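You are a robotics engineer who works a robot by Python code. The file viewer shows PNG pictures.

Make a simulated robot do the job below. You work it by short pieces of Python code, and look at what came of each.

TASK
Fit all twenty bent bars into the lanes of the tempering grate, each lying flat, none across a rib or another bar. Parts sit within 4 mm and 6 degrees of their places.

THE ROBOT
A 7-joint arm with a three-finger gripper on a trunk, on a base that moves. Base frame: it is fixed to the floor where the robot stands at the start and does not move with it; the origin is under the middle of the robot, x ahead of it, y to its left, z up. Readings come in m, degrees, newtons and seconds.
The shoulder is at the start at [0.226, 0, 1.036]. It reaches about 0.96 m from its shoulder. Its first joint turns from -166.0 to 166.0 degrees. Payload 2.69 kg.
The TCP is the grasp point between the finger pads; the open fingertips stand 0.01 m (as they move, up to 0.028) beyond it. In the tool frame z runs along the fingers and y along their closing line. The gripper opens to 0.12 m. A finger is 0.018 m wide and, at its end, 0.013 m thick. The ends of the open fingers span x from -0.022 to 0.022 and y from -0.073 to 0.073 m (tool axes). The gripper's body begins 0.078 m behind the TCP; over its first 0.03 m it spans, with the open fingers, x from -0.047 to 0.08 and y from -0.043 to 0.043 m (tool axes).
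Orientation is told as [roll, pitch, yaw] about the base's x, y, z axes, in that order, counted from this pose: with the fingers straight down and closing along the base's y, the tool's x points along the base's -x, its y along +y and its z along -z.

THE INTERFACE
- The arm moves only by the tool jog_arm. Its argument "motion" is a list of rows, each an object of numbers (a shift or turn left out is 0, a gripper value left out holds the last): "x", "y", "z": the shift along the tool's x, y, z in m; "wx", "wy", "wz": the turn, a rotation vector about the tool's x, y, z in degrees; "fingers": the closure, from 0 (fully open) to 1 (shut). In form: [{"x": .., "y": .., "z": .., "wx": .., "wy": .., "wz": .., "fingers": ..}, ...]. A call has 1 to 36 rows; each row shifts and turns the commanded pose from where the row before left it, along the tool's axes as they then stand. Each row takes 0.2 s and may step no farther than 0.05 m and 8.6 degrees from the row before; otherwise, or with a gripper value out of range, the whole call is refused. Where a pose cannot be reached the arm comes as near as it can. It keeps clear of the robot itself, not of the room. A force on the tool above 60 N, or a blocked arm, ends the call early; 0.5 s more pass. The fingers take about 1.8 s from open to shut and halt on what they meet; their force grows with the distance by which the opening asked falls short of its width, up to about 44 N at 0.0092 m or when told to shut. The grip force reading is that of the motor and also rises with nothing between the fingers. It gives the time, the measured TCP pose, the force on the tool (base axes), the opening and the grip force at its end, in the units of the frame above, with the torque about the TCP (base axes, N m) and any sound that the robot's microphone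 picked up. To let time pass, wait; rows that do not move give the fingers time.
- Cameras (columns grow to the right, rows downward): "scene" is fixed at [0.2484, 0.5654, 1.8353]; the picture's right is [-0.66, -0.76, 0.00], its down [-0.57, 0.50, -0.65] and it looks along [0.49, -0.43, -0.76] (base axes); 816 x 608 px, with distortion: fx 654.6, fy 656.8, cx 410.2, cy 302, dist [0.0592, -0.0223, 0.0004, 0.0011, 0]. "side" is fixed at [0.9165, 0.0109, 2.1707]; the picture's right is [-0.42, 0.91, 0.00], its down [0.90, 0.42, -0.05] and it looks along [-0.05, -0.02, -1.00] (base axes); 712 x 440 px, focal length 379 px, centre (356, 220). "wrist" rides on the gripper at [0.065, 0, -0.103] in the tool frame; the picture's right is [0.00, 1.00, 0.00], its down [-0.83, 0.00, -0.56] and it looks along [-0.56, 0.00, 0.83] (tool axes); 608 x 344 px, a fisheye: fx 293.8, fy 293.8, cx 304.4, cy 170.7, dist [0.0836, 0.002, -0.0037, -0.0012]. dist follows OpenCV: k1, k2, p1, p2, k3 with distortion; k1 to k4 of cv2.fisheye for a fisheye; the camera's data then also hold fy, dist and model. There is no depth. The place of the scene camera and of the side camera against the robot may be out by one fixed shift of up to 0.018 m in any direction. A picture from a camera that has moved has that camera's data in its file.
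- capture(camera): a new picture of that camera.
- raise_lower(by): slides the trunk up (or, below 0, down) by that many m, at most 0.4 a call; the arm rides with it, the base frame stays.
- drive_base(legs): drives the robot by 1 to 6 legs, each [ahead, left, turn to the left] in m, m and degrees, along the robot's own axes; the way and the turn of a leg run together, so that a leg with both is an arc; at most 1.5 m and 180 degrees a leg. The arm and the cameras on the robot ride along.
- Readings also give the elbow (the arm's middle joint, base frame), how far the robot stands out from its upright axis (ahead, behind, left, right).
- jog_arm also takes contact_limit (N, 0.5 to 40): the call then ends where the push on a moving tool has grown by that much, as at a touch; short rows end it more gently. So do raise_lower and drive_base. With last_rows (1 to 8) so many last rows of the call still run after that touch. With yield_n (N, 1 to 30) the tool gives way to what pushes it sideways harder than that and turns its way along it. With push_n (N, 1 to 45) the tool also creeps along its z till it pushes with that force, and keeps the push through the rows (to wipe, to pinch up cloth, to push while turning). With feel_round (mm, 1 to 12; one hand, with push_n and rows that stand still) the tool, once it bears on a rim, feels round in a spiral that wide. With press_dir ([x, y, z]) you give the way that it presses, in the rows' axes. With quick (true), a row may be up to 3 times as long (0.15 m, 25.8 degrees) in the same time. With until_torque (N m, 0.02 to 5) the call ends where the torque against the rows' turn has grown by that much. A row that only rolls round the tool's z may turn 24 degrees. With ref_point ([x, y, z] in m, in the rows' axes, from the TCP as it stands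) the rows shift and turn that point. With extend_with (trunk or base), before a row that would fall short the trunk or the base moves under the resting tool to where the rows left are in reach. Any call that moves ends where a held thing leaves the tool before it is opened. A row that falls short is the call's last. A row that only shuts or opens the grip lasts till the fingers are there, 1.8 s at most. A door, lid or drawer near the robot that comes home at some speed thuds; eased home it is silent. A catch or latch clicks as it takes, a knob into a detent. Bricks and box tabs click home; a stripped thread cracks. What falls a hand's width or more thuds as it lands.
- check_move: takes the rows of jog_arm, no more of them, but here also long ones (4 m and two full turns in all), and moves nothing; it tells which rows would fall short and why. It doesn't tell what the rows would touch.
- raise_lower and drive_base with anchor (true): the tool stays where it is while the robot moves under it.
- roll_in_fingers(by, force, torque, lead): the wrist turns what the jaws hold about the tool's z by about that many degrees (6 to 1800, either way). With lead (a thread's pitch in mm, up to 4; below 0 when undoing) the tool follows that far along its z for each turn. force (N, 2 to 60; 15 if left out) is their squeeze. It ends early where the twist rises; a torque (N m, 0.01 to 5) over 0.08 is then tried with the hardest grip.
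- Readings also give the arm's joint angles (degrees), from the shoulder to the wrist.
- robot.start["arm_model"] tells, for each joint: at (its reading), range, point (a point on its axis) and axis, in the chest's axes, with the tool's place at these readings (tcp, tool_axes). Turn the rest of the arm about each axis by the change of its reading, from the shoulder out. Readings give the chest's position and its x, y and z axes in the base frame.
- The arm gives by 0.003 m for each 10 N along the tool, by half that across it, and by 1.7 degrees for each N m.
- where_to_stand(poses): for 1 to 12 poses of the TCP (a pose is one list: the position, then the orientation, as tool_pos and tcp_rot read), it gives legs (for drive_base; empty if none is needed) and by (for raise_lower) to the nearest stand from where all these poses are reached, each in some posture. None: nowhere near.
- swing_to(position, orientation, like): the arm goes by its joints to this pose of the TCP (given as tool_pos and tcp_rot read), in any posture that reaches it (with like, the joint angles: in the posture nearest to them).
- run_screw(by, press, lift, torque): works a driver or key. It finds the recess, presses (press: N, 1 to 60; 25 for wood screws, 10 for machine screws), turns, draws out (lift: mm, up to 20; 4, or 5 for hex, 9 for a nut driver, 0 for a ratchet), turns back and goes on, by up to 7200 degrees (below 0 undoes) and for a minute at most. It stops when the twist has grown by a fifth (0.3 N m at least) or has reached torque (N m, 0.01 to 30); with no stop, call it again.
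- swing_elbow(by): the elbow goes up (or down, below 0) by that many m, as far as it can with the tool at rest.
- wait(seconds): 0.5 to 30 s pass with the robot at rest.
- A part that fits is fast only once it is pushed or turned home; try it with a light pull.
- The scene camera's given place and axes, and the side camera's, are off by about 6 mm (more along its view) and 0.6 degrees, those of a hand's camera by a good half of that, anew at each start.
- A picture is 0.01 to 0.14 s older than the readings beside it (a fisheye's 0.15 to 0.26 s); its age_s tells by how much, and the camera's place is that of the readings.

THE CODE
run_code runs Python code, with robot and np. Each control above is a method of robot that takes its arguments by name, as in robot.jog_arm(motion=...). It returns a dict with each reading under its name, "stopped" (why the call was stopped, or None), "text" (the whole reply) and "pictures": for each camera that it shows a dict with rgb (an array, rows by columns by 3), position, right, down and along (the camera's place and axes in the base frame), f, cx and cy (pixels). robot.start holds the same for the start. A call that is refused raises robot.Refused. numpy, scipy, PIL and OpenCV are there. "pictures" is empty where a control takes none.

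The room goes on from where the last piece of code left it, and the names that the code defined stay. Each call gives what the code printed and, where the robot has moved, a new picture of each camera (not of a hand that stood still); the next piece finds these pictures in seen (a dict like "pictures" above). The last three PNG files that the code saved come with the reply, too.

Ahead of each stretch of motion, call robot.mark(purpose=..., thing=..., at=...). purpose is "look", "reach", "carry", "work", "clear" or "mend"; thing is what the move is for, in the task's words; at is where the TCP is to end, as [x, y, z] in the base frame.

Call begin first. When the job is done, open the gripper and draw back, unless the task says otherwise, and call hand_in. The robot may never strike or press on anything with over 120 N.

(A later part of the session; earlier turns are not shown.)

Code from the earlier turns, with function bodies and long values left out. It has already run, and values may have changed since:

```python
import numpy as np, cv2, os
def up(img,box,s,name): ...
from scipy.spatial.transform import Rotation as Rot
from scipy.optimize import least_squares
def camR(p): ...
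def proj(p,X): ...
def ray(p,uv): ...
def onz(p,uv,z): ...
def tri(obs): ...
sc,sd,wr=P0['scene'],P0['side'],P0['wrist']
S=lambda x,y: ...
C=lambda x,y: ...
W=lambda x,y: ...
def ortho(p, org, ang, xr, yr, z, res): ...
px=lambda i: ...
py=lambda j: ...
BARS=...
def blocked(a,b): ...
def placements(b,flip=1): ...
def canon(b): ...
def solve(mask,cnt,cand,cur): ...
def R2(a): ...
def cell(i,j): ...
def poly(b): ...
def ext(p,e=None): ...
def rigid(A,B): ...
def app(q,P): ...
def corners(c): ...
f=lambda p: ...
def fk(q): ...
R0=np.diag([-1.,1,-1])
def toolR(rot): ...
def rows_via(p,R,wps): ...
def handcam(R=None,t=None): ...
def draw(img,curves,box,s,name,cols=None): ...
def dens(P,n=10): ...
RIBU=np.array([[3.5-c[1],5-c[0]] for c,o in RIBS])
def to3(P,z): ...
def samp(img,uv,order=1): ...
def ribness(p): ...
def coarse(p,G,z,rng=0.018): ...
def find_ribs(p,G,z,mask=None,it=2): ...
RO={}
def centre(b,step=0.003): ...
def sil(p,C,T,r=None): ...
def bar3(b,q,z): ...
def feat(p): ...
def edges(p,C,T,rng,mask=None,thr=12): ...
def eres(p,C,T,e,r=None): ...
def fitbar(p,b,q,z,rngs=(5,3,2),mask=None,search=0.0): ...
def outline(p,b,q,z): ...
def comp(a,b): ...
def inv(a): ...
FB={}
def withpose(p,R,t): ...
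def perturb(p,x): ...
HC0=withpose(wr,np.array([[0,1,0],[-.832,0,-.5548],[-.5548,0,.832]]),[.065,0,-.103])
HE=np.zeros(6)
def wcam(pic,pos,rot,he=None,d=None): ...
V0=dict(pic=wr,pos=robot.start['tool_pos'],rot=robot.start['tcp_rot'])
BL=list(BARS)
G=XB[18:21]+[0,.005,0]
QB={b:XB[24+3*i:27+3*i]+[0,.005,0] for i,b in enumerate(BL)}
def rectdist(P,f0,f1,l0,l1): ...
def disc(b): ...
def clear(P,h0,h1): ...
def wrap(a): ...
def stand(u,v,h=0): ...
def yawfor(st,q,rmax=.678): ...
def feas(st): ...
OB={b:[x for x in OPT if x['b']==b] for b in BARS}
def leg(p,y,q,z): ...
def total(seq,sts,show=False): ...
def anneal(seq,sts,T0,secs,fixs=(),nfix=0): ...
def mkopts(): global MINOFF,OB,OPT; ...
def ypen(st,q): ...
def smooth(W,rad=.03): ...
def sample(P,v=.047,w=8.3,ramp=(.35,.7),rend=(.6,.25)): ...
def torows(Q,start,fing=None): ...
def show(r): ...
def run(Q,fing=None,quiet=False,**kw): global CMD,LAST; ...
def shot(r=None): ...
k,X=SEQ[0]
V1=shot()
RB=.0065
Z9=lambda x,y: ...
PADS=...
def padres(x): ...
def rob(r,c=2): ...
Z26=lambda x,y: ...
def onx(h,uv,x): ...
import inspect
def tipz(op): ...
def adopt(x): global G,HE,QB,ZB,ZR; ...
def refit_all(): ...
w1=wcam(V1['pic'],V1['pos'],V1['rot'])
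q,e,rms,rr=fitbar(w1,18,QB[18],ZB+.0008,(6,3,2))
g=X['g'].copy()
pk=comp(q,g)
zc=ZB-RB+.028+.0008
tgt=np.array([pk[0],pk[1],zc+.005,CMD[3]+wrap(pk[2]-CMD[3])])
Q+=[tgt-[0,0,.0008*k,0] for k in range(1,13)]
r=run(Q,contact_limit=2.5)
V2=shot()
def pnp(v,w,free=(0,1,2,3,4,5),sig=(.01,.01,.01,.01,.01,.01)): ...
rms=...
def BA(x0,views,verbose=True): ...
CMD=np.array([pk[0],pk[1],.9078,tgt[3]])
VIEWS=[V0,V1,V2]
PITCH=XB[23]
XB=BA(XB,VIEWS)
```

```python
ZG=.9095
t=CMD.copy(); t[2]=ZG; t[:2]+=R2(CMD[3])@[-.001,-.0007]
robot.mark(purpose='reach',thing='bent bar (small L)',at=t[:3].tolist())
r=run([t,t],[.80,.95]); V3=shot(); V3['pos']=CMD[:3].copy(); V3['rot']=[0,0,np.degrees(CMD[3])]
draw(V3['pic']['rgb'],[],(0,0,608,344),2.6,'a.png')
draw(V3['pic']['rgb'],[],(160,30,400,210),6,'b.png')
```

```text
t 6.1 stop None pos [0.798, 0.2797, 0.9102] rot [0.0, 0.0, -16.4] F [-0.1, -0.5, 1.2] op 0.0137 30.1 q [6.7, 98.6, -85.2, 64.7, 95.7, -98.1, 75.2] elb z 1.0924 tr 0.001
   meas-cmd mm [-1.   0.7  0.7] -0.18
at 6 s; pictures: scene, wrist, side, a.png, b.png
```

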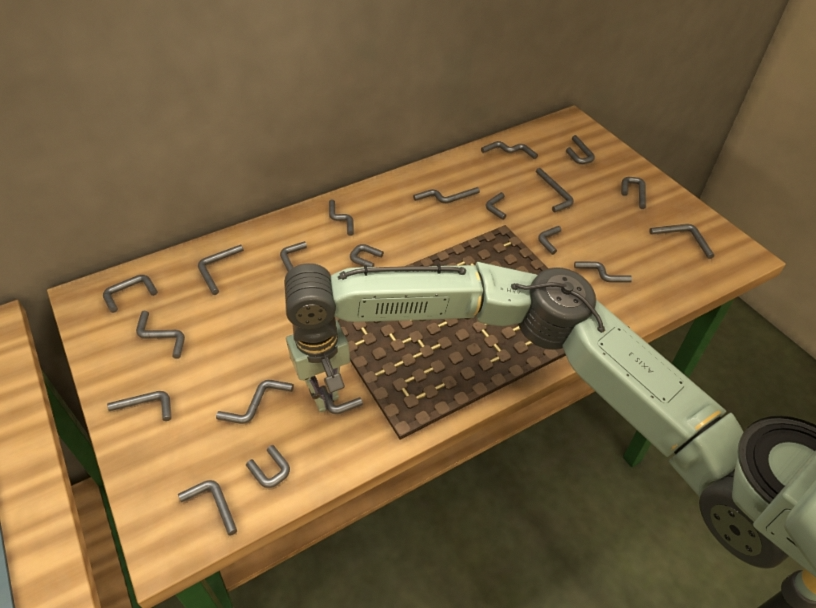

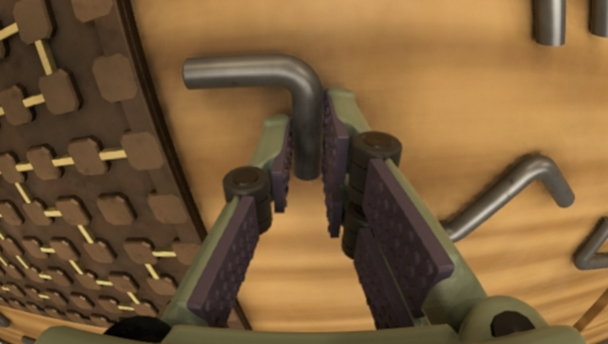

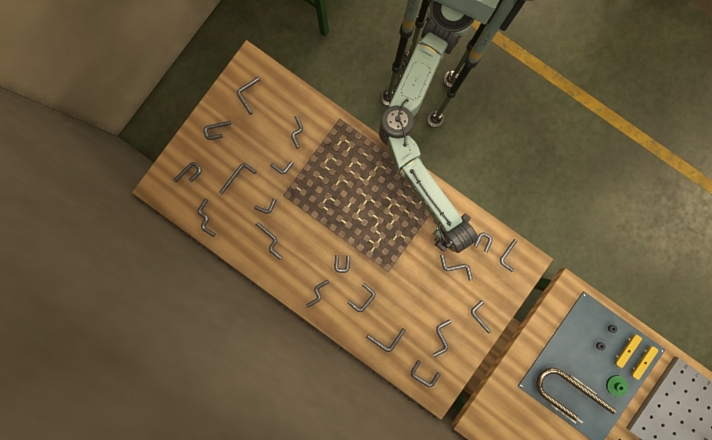

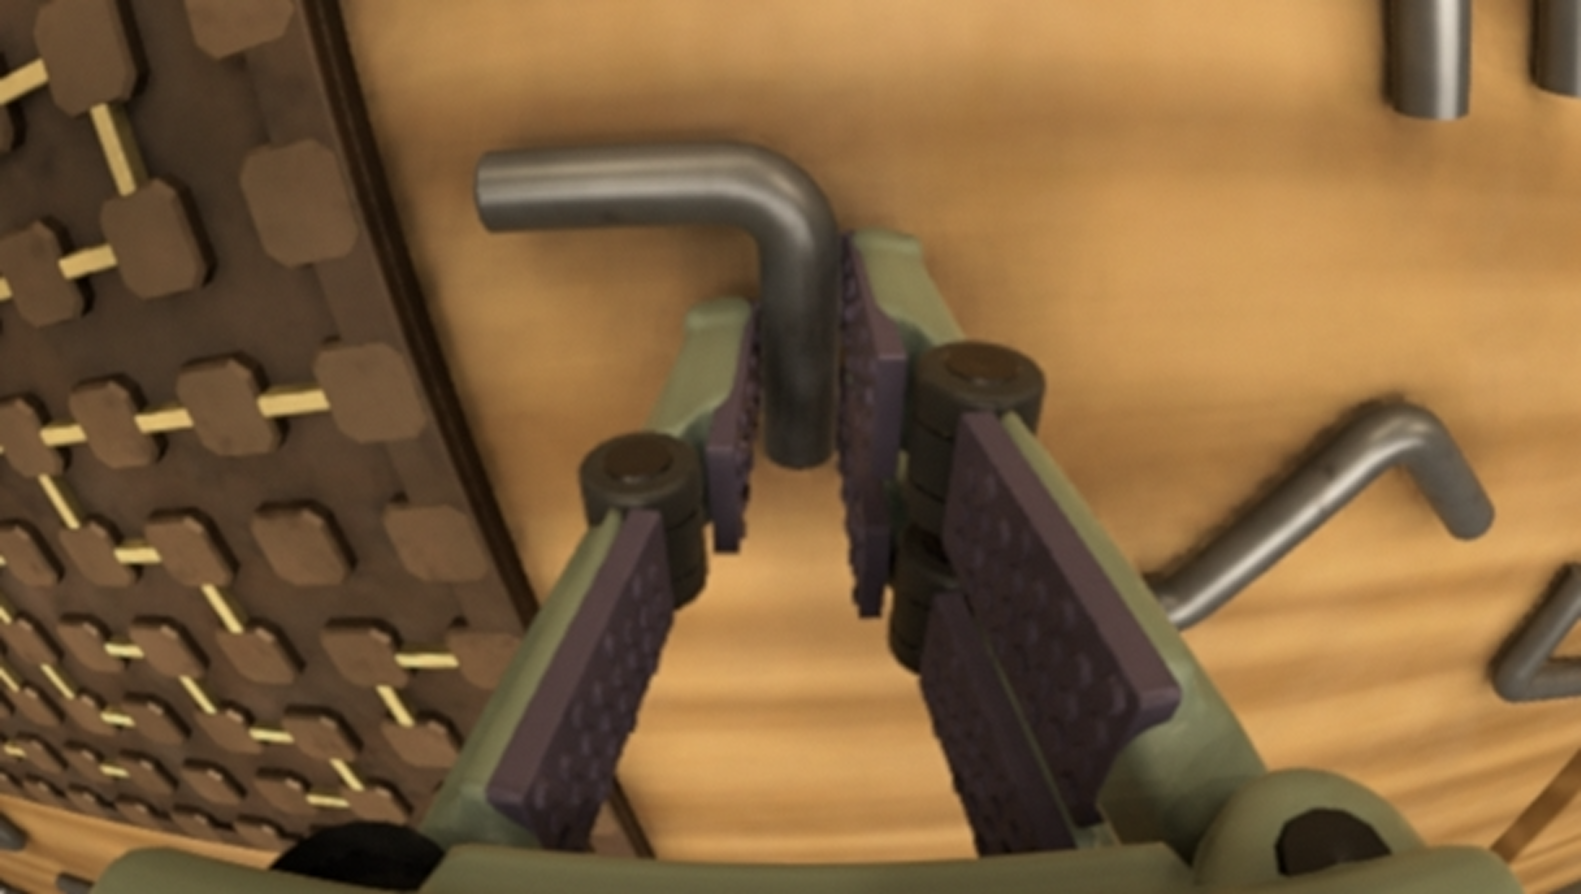

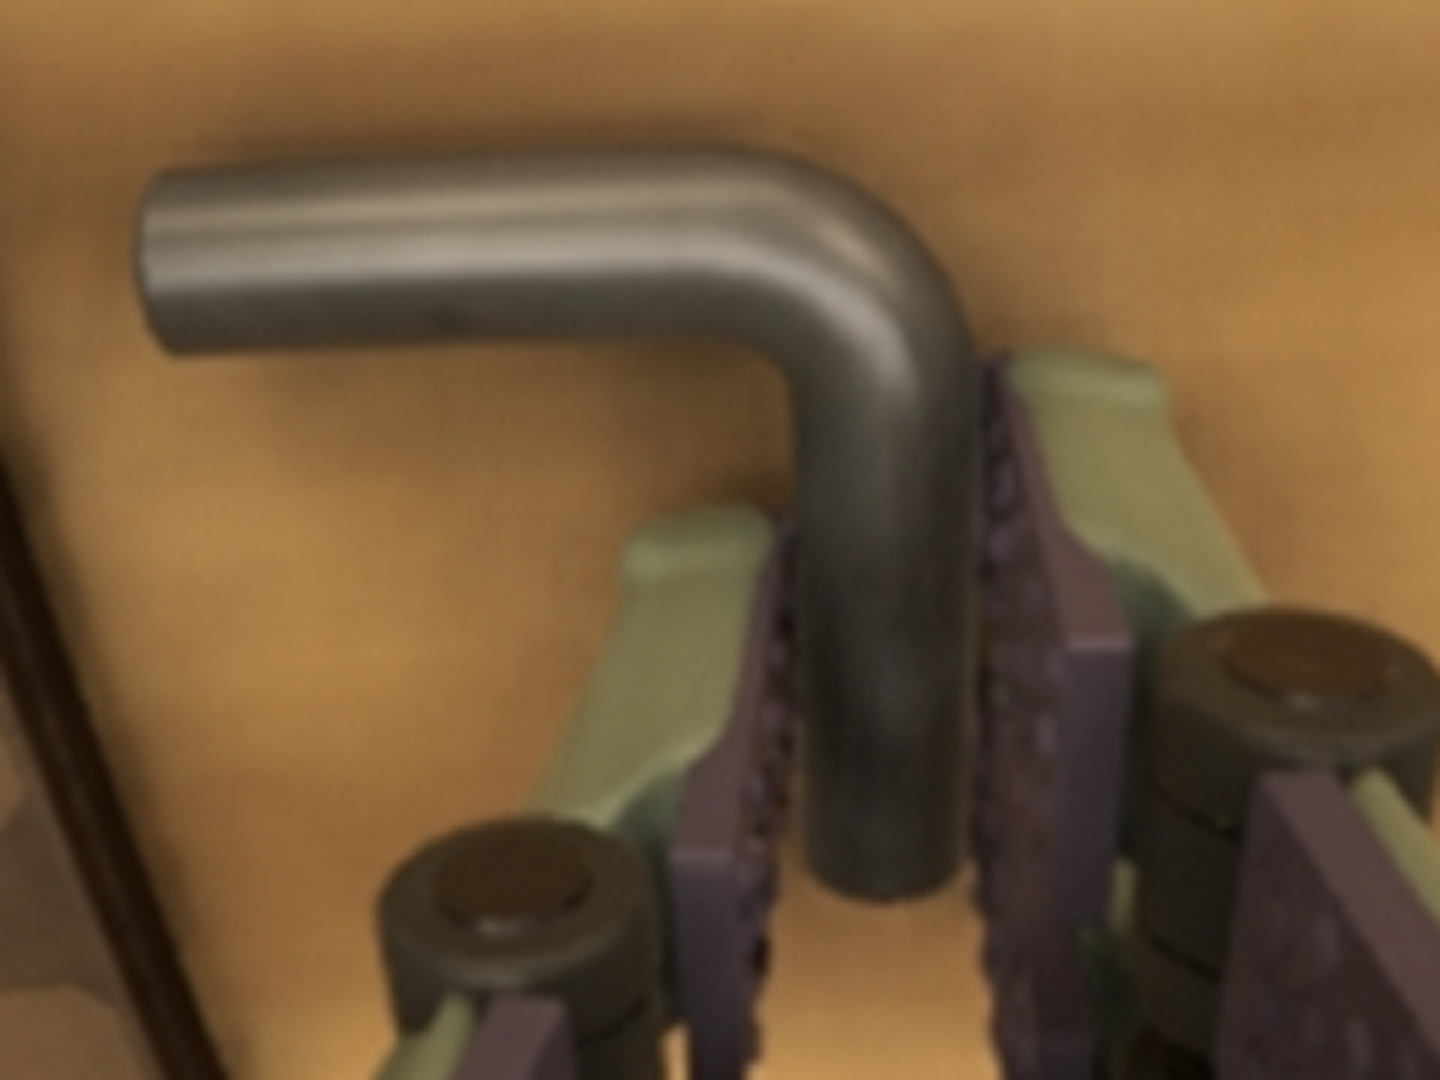

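```python
import itertools
def fmask(op,dil=2):
    h=perturb(HC0,HE); m=np.zeros((344,608),np.uint8); hh=op/2; tz=tipz(op)
    def hull(P):
        P=np.array(P); P=np.concatenate([np.linspace(a,b,5) for a,b in itertools.combinations(P,2)])
        cv2.fillConvexPoly(m,cv2.convexHull(np.round(proj(h,P)).astype(np.int32)),1)
    for xc,s in((0,-1),(.013,1),(-.013,1)):
        hull([(xc+dx,s*y,z) for dx in(-.009,.009) for y,z in((hh,tz),(hh+.012,tz),(hh+.017,tz-.045),(hh,tz-.047))])
        ky,kz=hh+.0128,tz-.0517
        hull([(xc+dx,s*(ky+.0085*np.cos(a)),kz+.0085*np.sin(a)) for dx in(-.0105,.0105) for a in np.arange(8)*np.pi/4])
        hull([(xc+dx,s*y,z) for dx in(-.0095,.0095) for y,z in((ky-.0105,kz-.006),(ky+.008,kz-.006),(.0273+.008,-.078),(.0273-.0115,-.078))])
    m[322:]=1; m[292:,455:560]=1; m[312:,100:175]=1
    return cv2.dilate(m,np.ones((2*dil+1,2*dil+1),np.uint8)).astype(bool)
def inhand(v,b,q0,z,rngs=(6,3,2)):
    w=wcam(v['pic'],[0,0,0],[0,0,0]); return (w,)+fitbar(w,b,q0,z,rngs,mask=fmask(v['op']))
def maskline(m): return [c[:,0].astype(float) for c in cv2.findContours(m.astype(np.uint8),cv2.RETR_LIST,cv2.CHAIN_APPROX_NONE)[0]]
for dz in(-.001,0,.001):
    w,qh,e,rms,rr=inhand(V3,18,inv(g),ZB-ZG+dz); print(dz,qh,rms,rr,e[2].sum())
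w,QH,e,rms,rr=inhand(V3,18,inv(g),ZB-ZG); print(inv(g))
draw(V3['pic']['rgb'],outline(w,18,QH,ZB-ZG)+maskline(fmask(V3['op']))+list(e[0][e[2]]),(100,0,520,344),3.5,'a.png')
w3=wcam(V3['pic'],V3['pos'],V3['rot']); w2,o,rms=pnp(V3,w3); print(len(o),rms,(w2['position']-w3['position'])*1e3)
def slotpose(x):   # bar pose in the grate frame at today's pitch
    q=x['tq']; return np.append(q[:2]*PITCH/.038,q[2])
pl=comp(comp(G,slotpose(X)),inv(QH)); y2=CMD[3]+wrap(pl[2]-CMD[3]); print(pl,np.degrees(y2))
ZP=ZR+.0275+.001; ZH=ZP+.025
Q=sample(smooth([CMD,CMD+[0,0,.05,0],[pl[0],pl[1],ZH+.018,y2],[pl[0],pl[1],ZH,y2]],.03))
print(np.round(Q,3)); print(robot.check_move(motion=torows(Q,CMD))['text'])
```

```text
-0.001 [ 0.0076 -0.0003 -3.1444] 0.22191669374875825 0.0066794673314367415 46
0 [ 0.0073 -0.0003 -3.1434] 0.4034812686073564 0.006634434979218325 46
0.001 [ 0.0069 -0.0003 -3.1408] 0.3467409793163133 0.006588766086226105 42
[ 0.0078  0.     -3.1416]
18 0.28626377895923144 [-0.6419  0.093  -0.1601]
[ 0.6174 -0.1464  1.3838] 79.28400535845918
[[ 0.799  0.279  0.925 -0.283]
 [ 0.795  0.27   0.954 -0.246]
 [ 0.78   0.234  0.96  -0.106]
 [ 0.764  0.198  0.96   0.034]
 [ 0.749  0.162  0.96   0.174]
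 [ 0.734  0.126  0.96   0.315]
 [ 0.719  0.091  0.96   0.455]
 [ 0.703  0.055  0.96   0.595]
 [ 0.688  0.019  0.96   0.735]
 [ 0.673 -0.017  0.961  0.876]
 [ 0.657 -0.053  0.961  1.016]
 [ 0.642 -0.088  0.961  1.156]
 [ 0.627 -0.124  0.961  1.297]
 [ 0.618 -0.145  0.954  1.379]
 [ 0.617 -0.146  0.943  1.384]]
every row is in reach
at 6 s; pictures: scene, wrist, side, a.png
```

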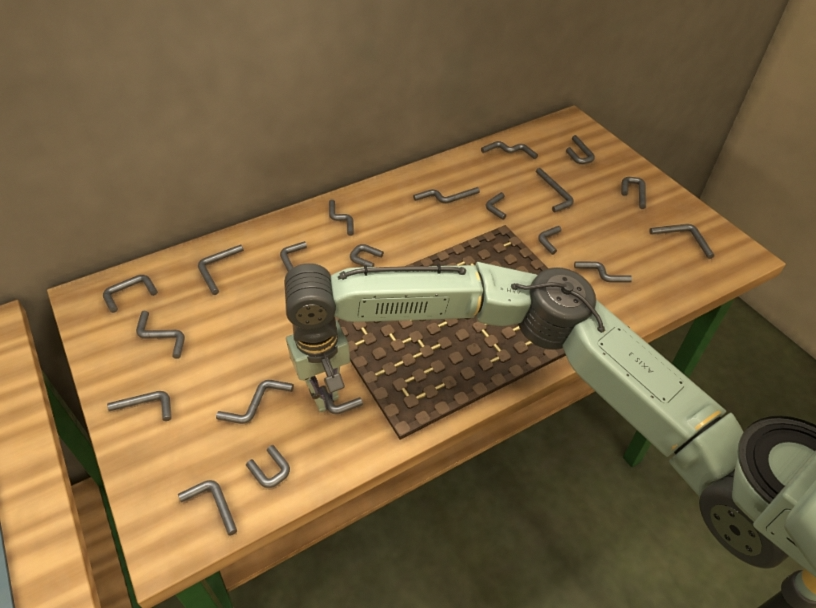

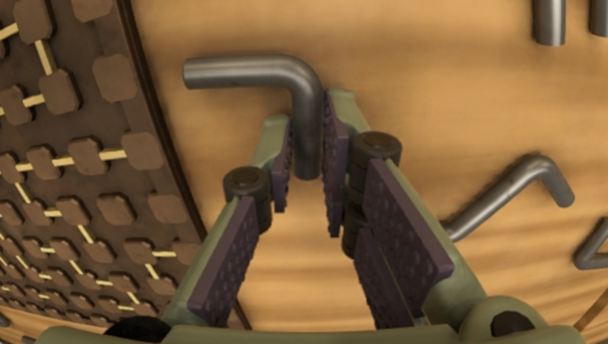

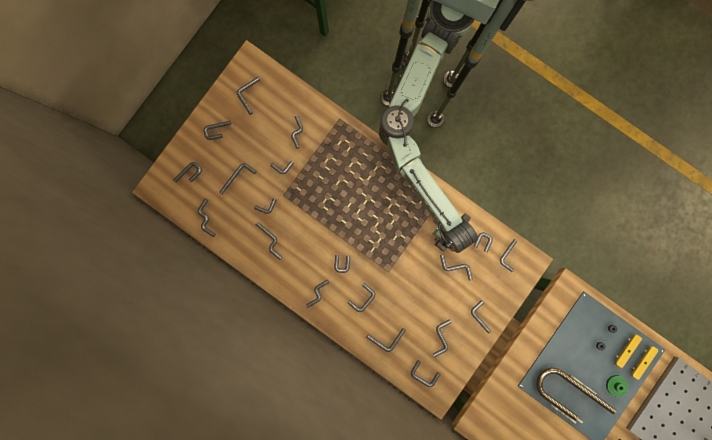

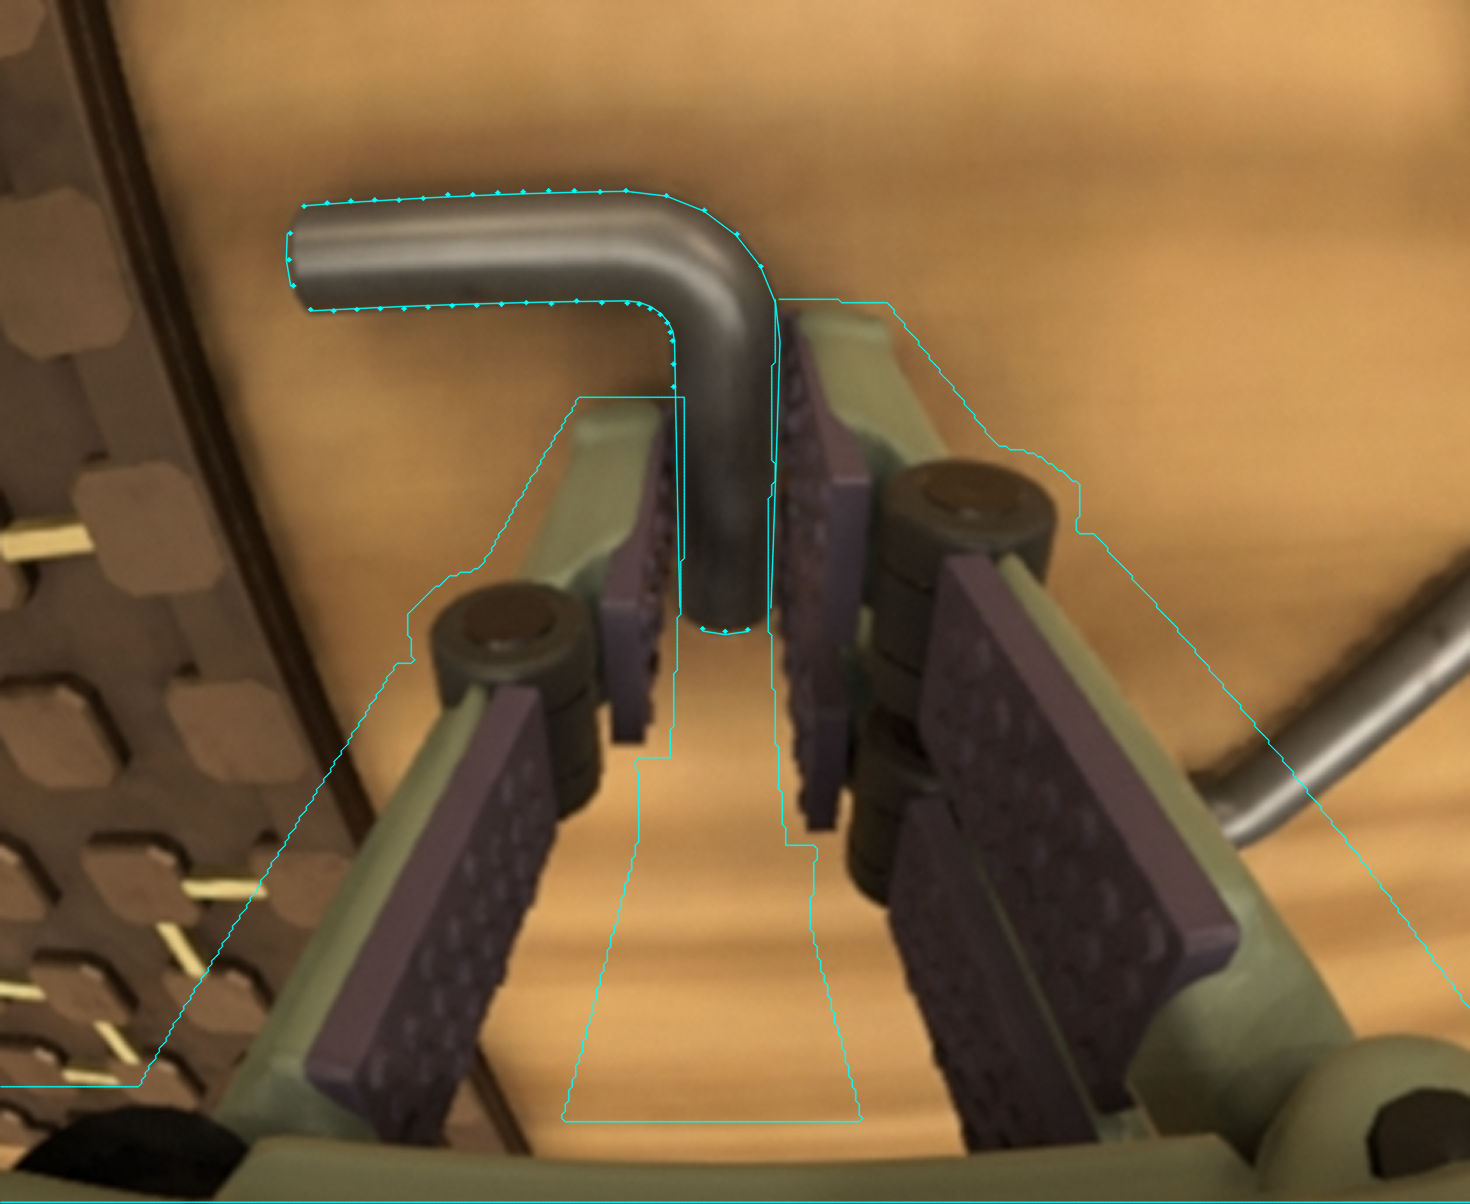

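```python
def view():
    v=shot(); v['pos']=CMD[:3].copy(); v['rot']=[0,0,np.degrees(CMD[3])]; return v
robot.mark(purpose='carry',thing='bent bar (small L)',at=[pl[0],pl[1],ZP])
r=run(Q); V4=view()
w4=wcam(V4['pic'],V4['pos'],V4['rot']); w2,o,rms=pnp(V4,w4); print(len(o),rms,(w2['position']-w4['position'])*1e3,Rot.from_matrix(camR(w2).T@camR(w4)).as_rotvec()*1e3)
wh=wcam(V4['pic'],[0,0,0],[0,0,0])
slot=comp(G,slotpose(X))
draw(V4['pic']['rgb'],outline(wh,18,QH,ZB-ZG)+list(o.values())+outline(w2,18,slot,ZR),(0,0,608,344),2.6,'a.png')
```

```text
t 9.5 stop None pos [0.6166, -0.1465, 0.9433] rot [0.2, 0.1, 79.3] F [-0.1, 0.0, -1.4] op 0.0137 36.0 q [80.2, 101.3, -74.4, 115.9, 107.2, -98.9, -40.8] elb z 1.1156 tr 0.001
   meas-cmd mm [-0.8 -0.1  0.2] 0.02
22 0.191337335376602 [-0.941  -2.1604  2.8563] [-1.4183  2.5568  1.3651]
at 10 s; pictures: scene, wrist, side, a.png
```

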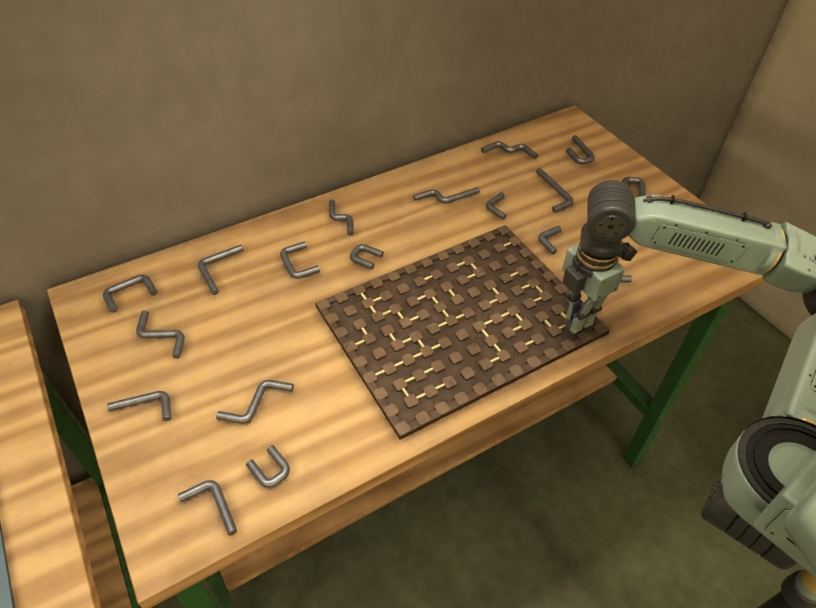

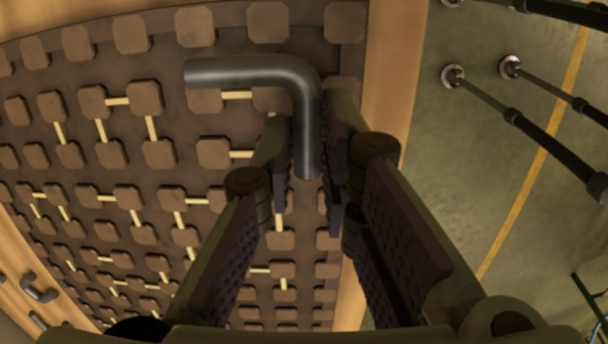

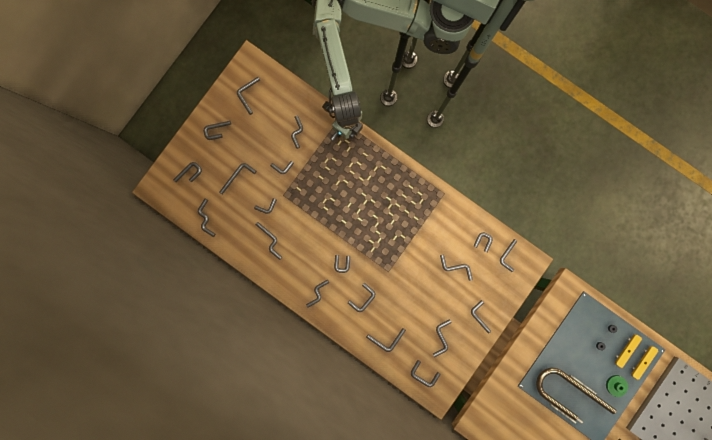

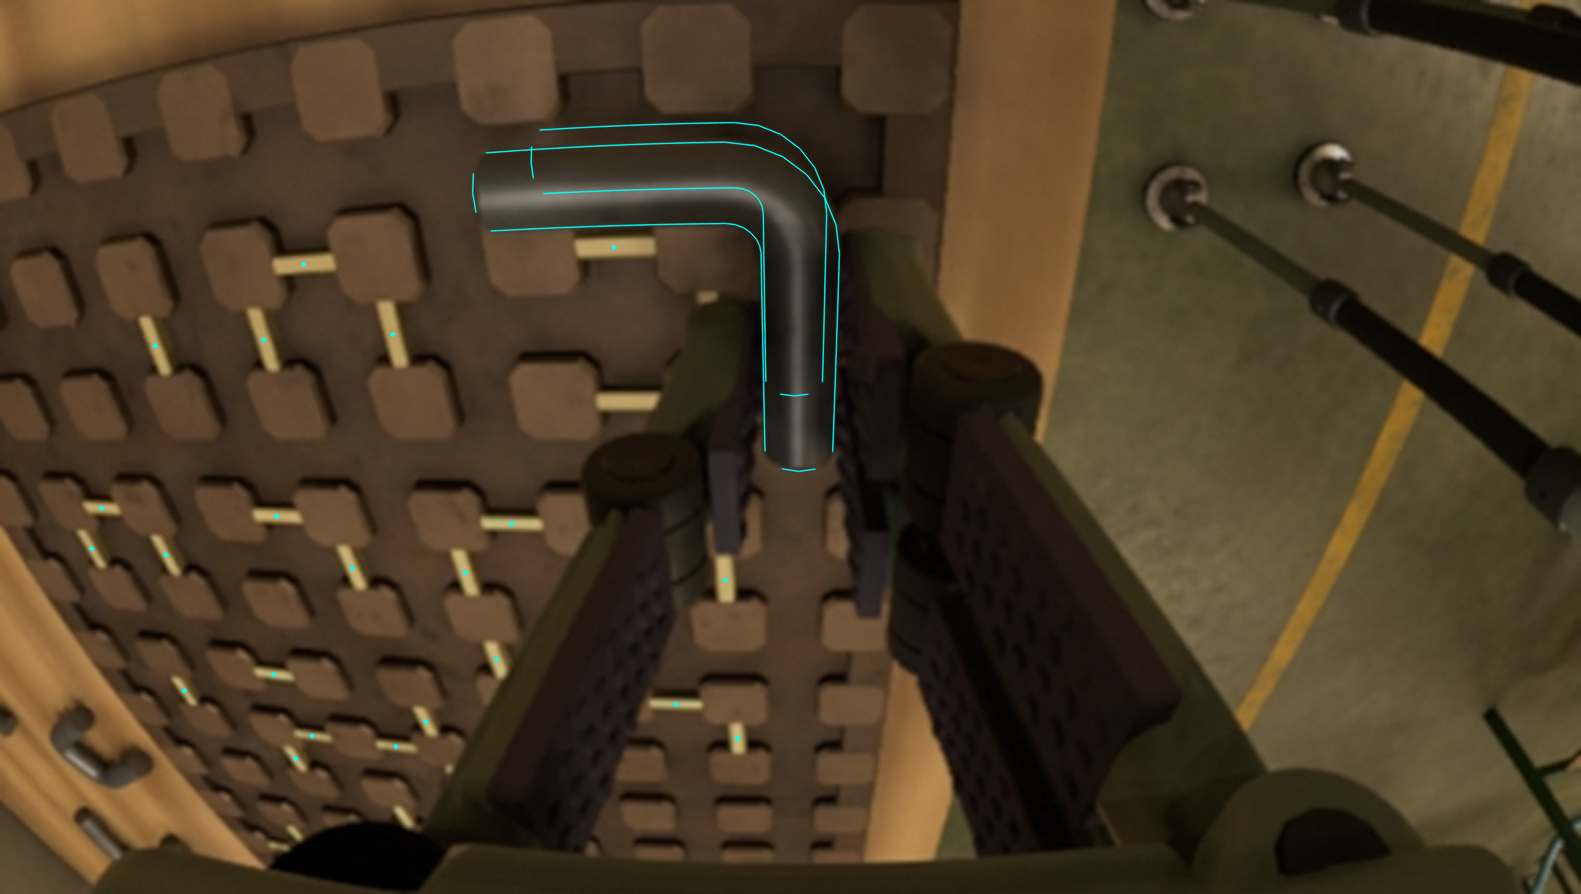

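```python
def tcp_of(w):
    h=perturb(HC0,HE); Rt=camR(w).T@camR(h); pos=w['position']-Rt@h['position']
    e=Rot.from_matrix(Rt@R0).as_euler('xyz'); return pos,Rt,e
def held_world(w,QH,zrel):   # the hand's plan pose at the depth of the bar
    pos,Rt,e=tcp_of(w); p=pos+Rt@[0,0,-zrel]; return np.array([p[0],p[1],e[2]]),pos[2],e
H,zt,e=held_world(w2,QH,ZB-ZG); want=comp(slot,inv(QH)); d=np.array([want[0]-H[0],want[1]-H[1],ZR+.0275+.0006-zt,wrap(want[2]-H[2])]); print(d*1e3,np.degrees(e))
t=CMD+d
Q=sample(smooth([CMD,t+[0,0,.012,0],t],.004),v=.011,ramp=(.7,),rend=(.5,.25,.1))
r=run(Q); V5=view()
w5=wcam(V5['pic'],V5['pos'],V5['rot']); w2,o,rms=pnp(V5,w5); H,zt,e=held_world(w2,QH,ZB-ZG); print(len(o),rms,'err',(want-H)*1e3,'tip over posts',(zt-.0275-ZR)*1e3)
draw(V5['pic']['rgb'],outline(w2,18,slot,ZR+.003),(130,0,430,230),5,'a.png')
```

```text
[  1.3342   2.3184 -28.1435  -1.3672] [ 0.1289  0.107  79.3623]
t 10.8 stop None pos [0.6188, -0.1438, 0.9198] rot [0.0, 0.1, 79.3] F [-0.9, -0.9, 8.4] op 0.0137 35.3 q [80.0, 99.4, -77.2, 117.3, 104.3, -97.0, -40.0] elb z 1.1047 tr 0.001
   meas-cmd mm [0.1 0.3 4.9] 0.09
21 0.24864041778828894 err [-0.9286 -0.0194  2.5288] tip over posts 2.6534540761271597
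at 11 s; pictures: scene, wrist, side, a.png
```

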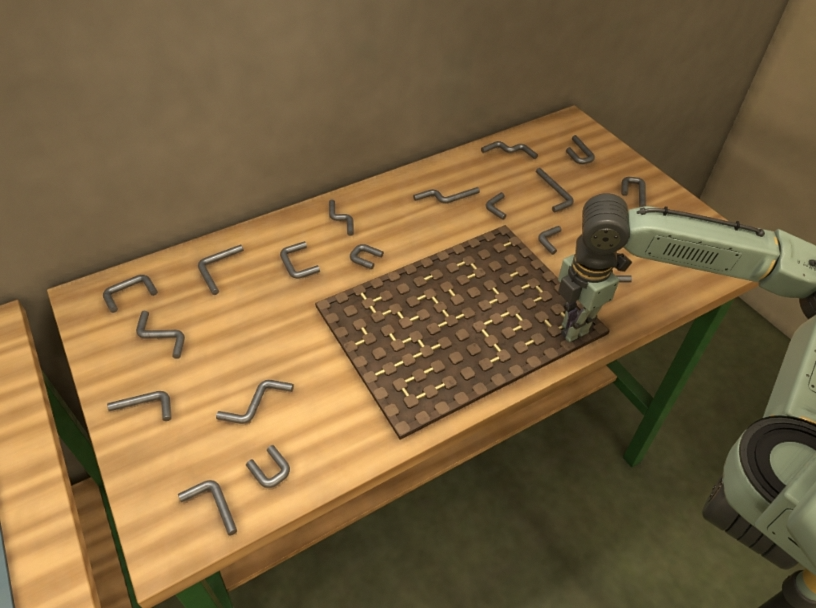

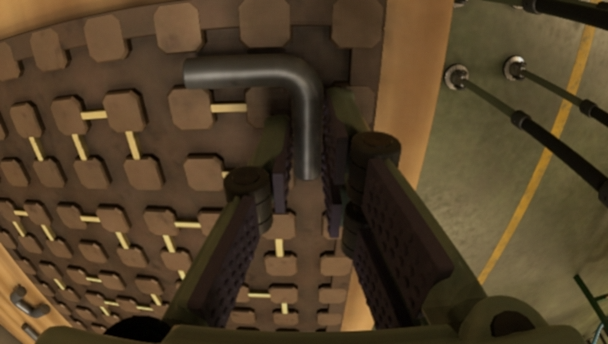

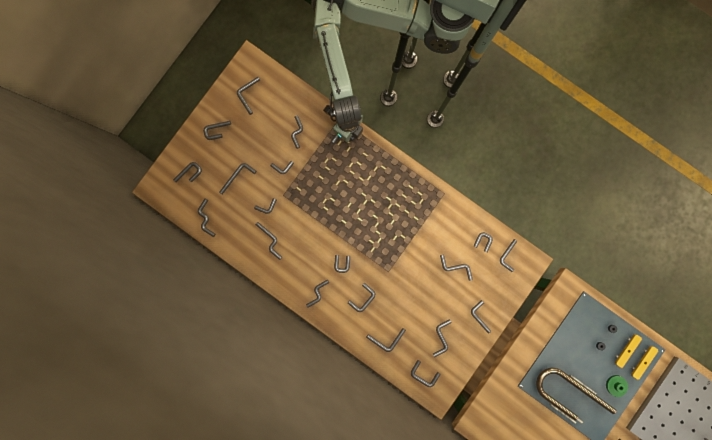

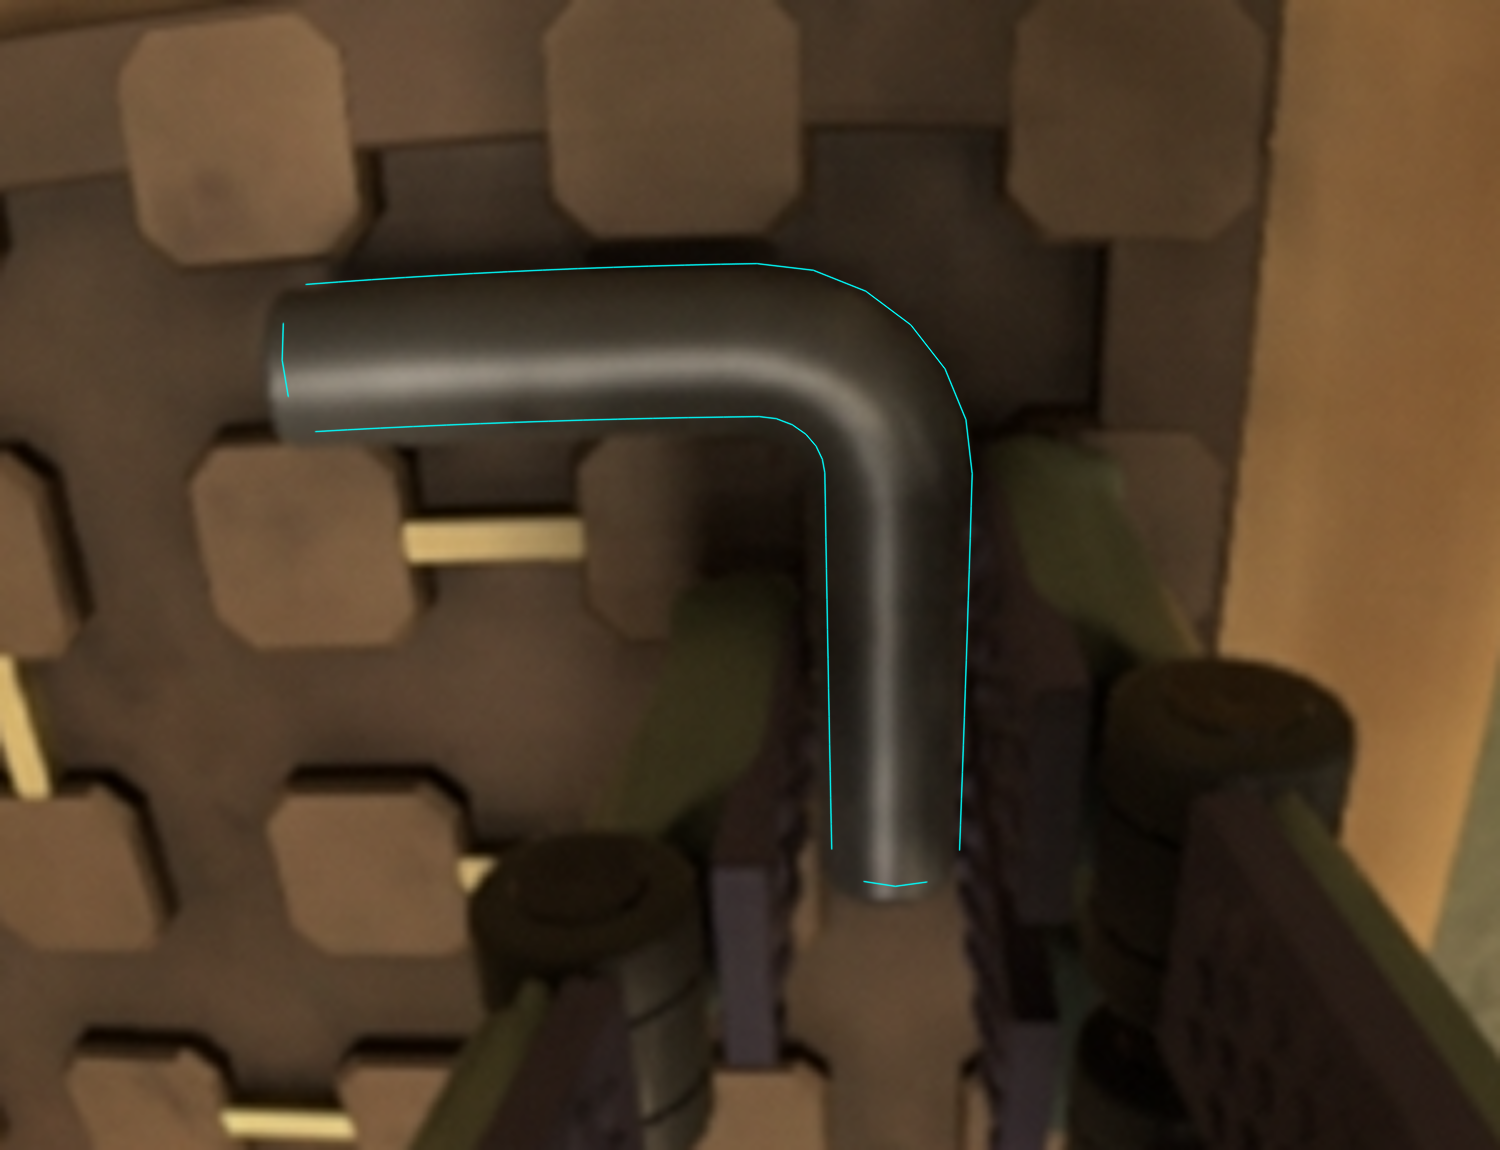

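```python
TIPX=.0026
for o in OB[13]: print(o['seg'],round(o['off'],3),o['tight'],np.degrees(wrap(o['pick'][2])).round(),np.degrees(wrap(o['place'][2])).round())
DONE={18:X}
def gpose(x):  # grasp in the bar's frame at today's pitch
    return np.append(x['g'][:2]*PITCH/.038,x['g'][2])
X=[o for o in OB[13] if o['seg']==2 and abs(np.degrees(wrap(o['pick'][2]))-50)<5 and abs(np.degrees(wrap(o['place'][2]))+11)<5][0]
pk=comp(QB[13],gpose(X)); y1=CMD[3]+wrap(pk[2]-CMD[3])
robot.mark(purpose='clear',thing='bent bar (small L)',at=[CMD[0],CMD[1],CMD[2]+.004])
t=CMD+[0,0,.0038,0]
r=run([t,t],[None,1-.023/.12])
ZHP=.945
Q=sample(smooth([CMD,CMD+[0,0,.04,0],[pk[0],pk[1],ZHP+.012,y1],[pk[0],pk[1],ZHP,y1]],.025))
robot.mark(purpose='reach',thing='bent bar (S)',at=[pk[0],pk[1],ZG])
r=run(Q,[None,None]+[.73]*(len(Q)-2)); V6=view()
```

```text
0 0.036 [] -130.0 -11.0
0 0.036 [9] -130.0 169.0
0 0.041 [] 50.0 169.0
0 0.041 [9] 50.0 -11.0
2 0.041 [9] -130.0 -11.0
2 0.041 [] -130.0 169.0
2 0.036 [9] 50.0 169.0
2 0.036 [] 50.0 -11.0
t 11.5 stop None pos [0.619, -0.145, 0.9215] rot [0.0, 0.1, 79.3] F [-1.2, -0.1, 2.7] op 0.0232 0.1 q [80.1, 99.4, -77.0, 117.3, 104.4, -97.1, -40.0] elb z 1.1047 tr 0.001
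   meas-cmd mm [ 0.3 -0.9  2.8] 0.09
t 13.4 stop None pos [0.6439, -0.3265, 0.9466] rot [-0.1, -0.1, 49.7] F [0.0, 0.8, -1.1] op 0.032 0.0 q [85.4, 101.3, -79.2, 92.4, 102.0, -99.9, -40.5] elb z 1.1107 tr 0.001
   meas-cmd mm [-0.8 -1.8  1.6] 0.23
at 13 s; pictures: scene, wrist, side
```

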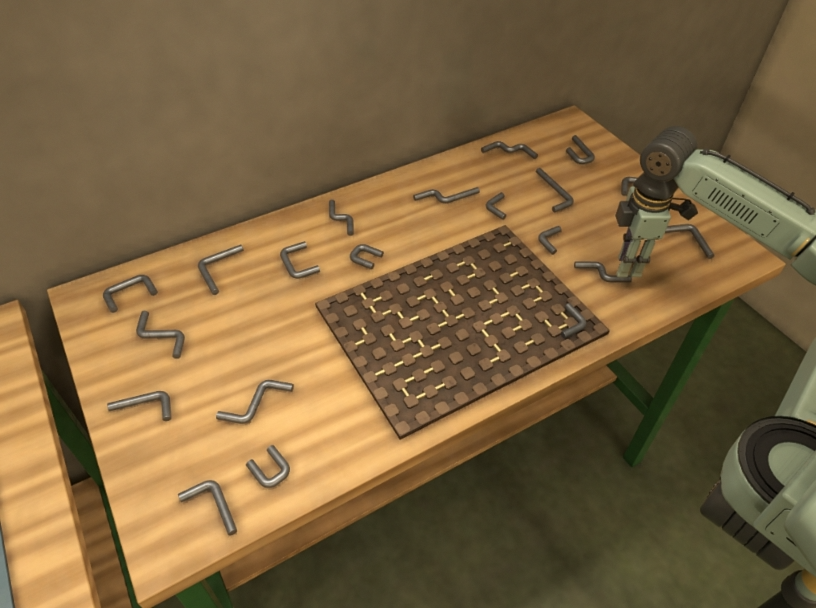

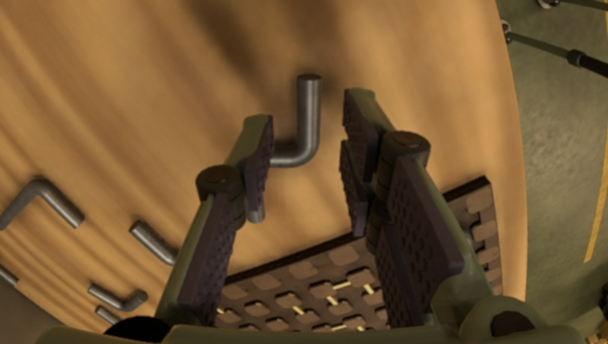

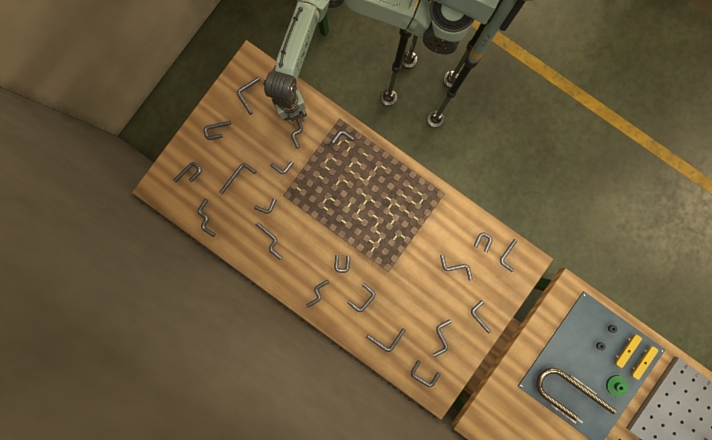

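```python
V6b=view(); V6c=dict(V6b); V6c['pic']=seen['wrist']
for v in(V6,V6c,V6b):
    w=wcam(v['pic'],v['pos'],v['rot']); m=fmask(.032)
    print(v['pic']['age_s'],[ (fitbar(w,b,QB[b],ZB,(5,3,2),mask=m)[0]-QB[b])*1e3 for b in(13,11,10)])
print(robot.capture(camera='wrist').get('time_s'))
w=wcam(V6b['pic'],V6b['pos'],V6b['rot']); w2,o,rms=pnp(V6b,w); print(len(o),rms,(w2['position']-w['position'])*1e3)
def refine_local(v,bars,ribs=True,sig=(.003,.003,.002,.002,.002,.003)):
    w=wcam(v['pic'],v['pos'],v['rot']); m=fmask(v['op']); E={}
    for b in bars:
        C,T=bar3(b,QB[b],ZB); uv=proj(w,C); dist=np.linalg.norm(C.mean(0)-w['position'])
        ins=(uv[:,0]>5)&(uv[:,0]<603)&(uv[:,1]>5)&(uv[:,1]<320)
        if ins.mean()<.3 or dist>.42: continue
        e=edges(w,C,T,5,m)
        if e[2].sum()<15: continue
        q,e,rms,rr=fitbar(w,b,QB[b],ZB,(5,3,2),mask=m)
        if e[2].sum()>=15 and np.linalg.norm(q[:2]-QB[b][:2])<.015: E[b]=e
    o=find_ribs(w,coarse(w,G,ZR,.006),ZR,m) if ribs else {}
    return E,o
rest=[b for b in BARS if b not in DONE]
V6b['bars'],V6b['ribs']=refine_local(V6b,rest); print(list(V6b['bars']),len(V6b['ribs']))
for v in(V4,V5): v['ribs']=pnp(v,wcam(v['pic'],v['pos'],v['rot']))[1]
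V5['pos'][2]=.9202
src=inspect.getsource if False else None
VIEWS=[V0,V1,V2,V4,V5,V6b]; XB=BA(XB,VIEWS)
```

```text
0.174 [array([0.6809, 1.6992, 0.0142]), array([-2.7837,  4.6029, 14.9613]), array([-4.6913,  2.9238, -9.8024])]
0.174 [array([ 0.6522,  1.7098, -0.5822]), array([-3.3259,  2.9068,  1.6079]), array([-4.3144,  2.8506, -9.5514])]
0.174 [array([0.7084, 1.8292, 0.4737]), array([-3.5056,  2.2634, 12.5232]), array([-4.5685,  3.0008, -8.3996])]
None
5 0.07927687971221356 [-2.0836 -2.2753  1.0768]
[9, 10, 11, 13] 2
he [-3.25 -1.01  5.47  4.25 -1.37 -1.13] [0.28 0.19 0.57 0.98 1.03 1.34]
G [ 0.7784 -0.0133 -0.1877] [0.0003 0.0003 0.0012] zr,zb,pit [889.6851 885.5055  37.9346] [0.5446 0.5321 0.0437] tip 0.0277
[[ 0.7 -0.  -0.3  1.9 -0.9 -0.3]
 [-0.7 -0.3 -1.2 -0.8  1.9  2.2]
 [ 0.2  0.7  0.  -1.  -1.3 -2.2]
 [-0.5 -0.2  1.6 -0.1  1.   1. ]
 [ 0.4 -0.2 -1.1 -2.4  1.6 -1.2]
 [-0.2  0.1  1.2 -0.3 -3.5  1. ]]
{'pri': 0.78, 'scener': 0.46, 'sceneb': 0.22, 'sider': 0.39, 'sideb': 0.23, 'w0r': 0.49, 'w0b': 0.21, 'w1r': 0.54, 'w1b': 0.12, 'w2r': 0.74, 'w2b': 0.24, 'w3r': 0.59, 'w4r': 0.98, 'w5r': 0.16, 'w5b': 0.27}
at 13 s; pictures: none, as the robot has not moved
```

```python
r=robot.wait(seconds=.5); LAST=r; show(r); V6d=view()
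for v in(V6b,V6d):
    w=wcam(v['pic'],v['pos'],v['rot']); m=fmask(.032)
    print(v['pic']['age_s'],[ (fitbar(w,b,QB[b],ZB,(5,3,2),mask=m)[0]-QB[b])*1e3 for b in(13,11,10)],pnp(v,w)[0]['position']-w['position'])
```

```text
t 13.9 stop None pos [0.6441, -0.3263, 0.9465] rot [-0.2, 0.0, 49.7] F [-0.1, -0.1, 0.0] op 0.032 0.0 q [85.4, 101.4, -79.2, 92.5, 101.9, -99.9, -40.5] elb z 1.1107 tr 0.001
0.174 [array([0.7084, 1.8292, 0.4737]), array([-3.5056,  2.2634, 12.5232]), array([-4.5685,  3.0008, -8.3996])] [-0.0021 -0.0023  0.0011]
0.186 [array([ 0.7241,  1.8234, -4.5509]), array([-3.0893,  4.9197, -4.0611]), array([ -5.1726,   2.9341, -12.726 ])] [-0.0013 -0.0022  0.0006]
at 14 s; pictures: scene, wrist, side
```

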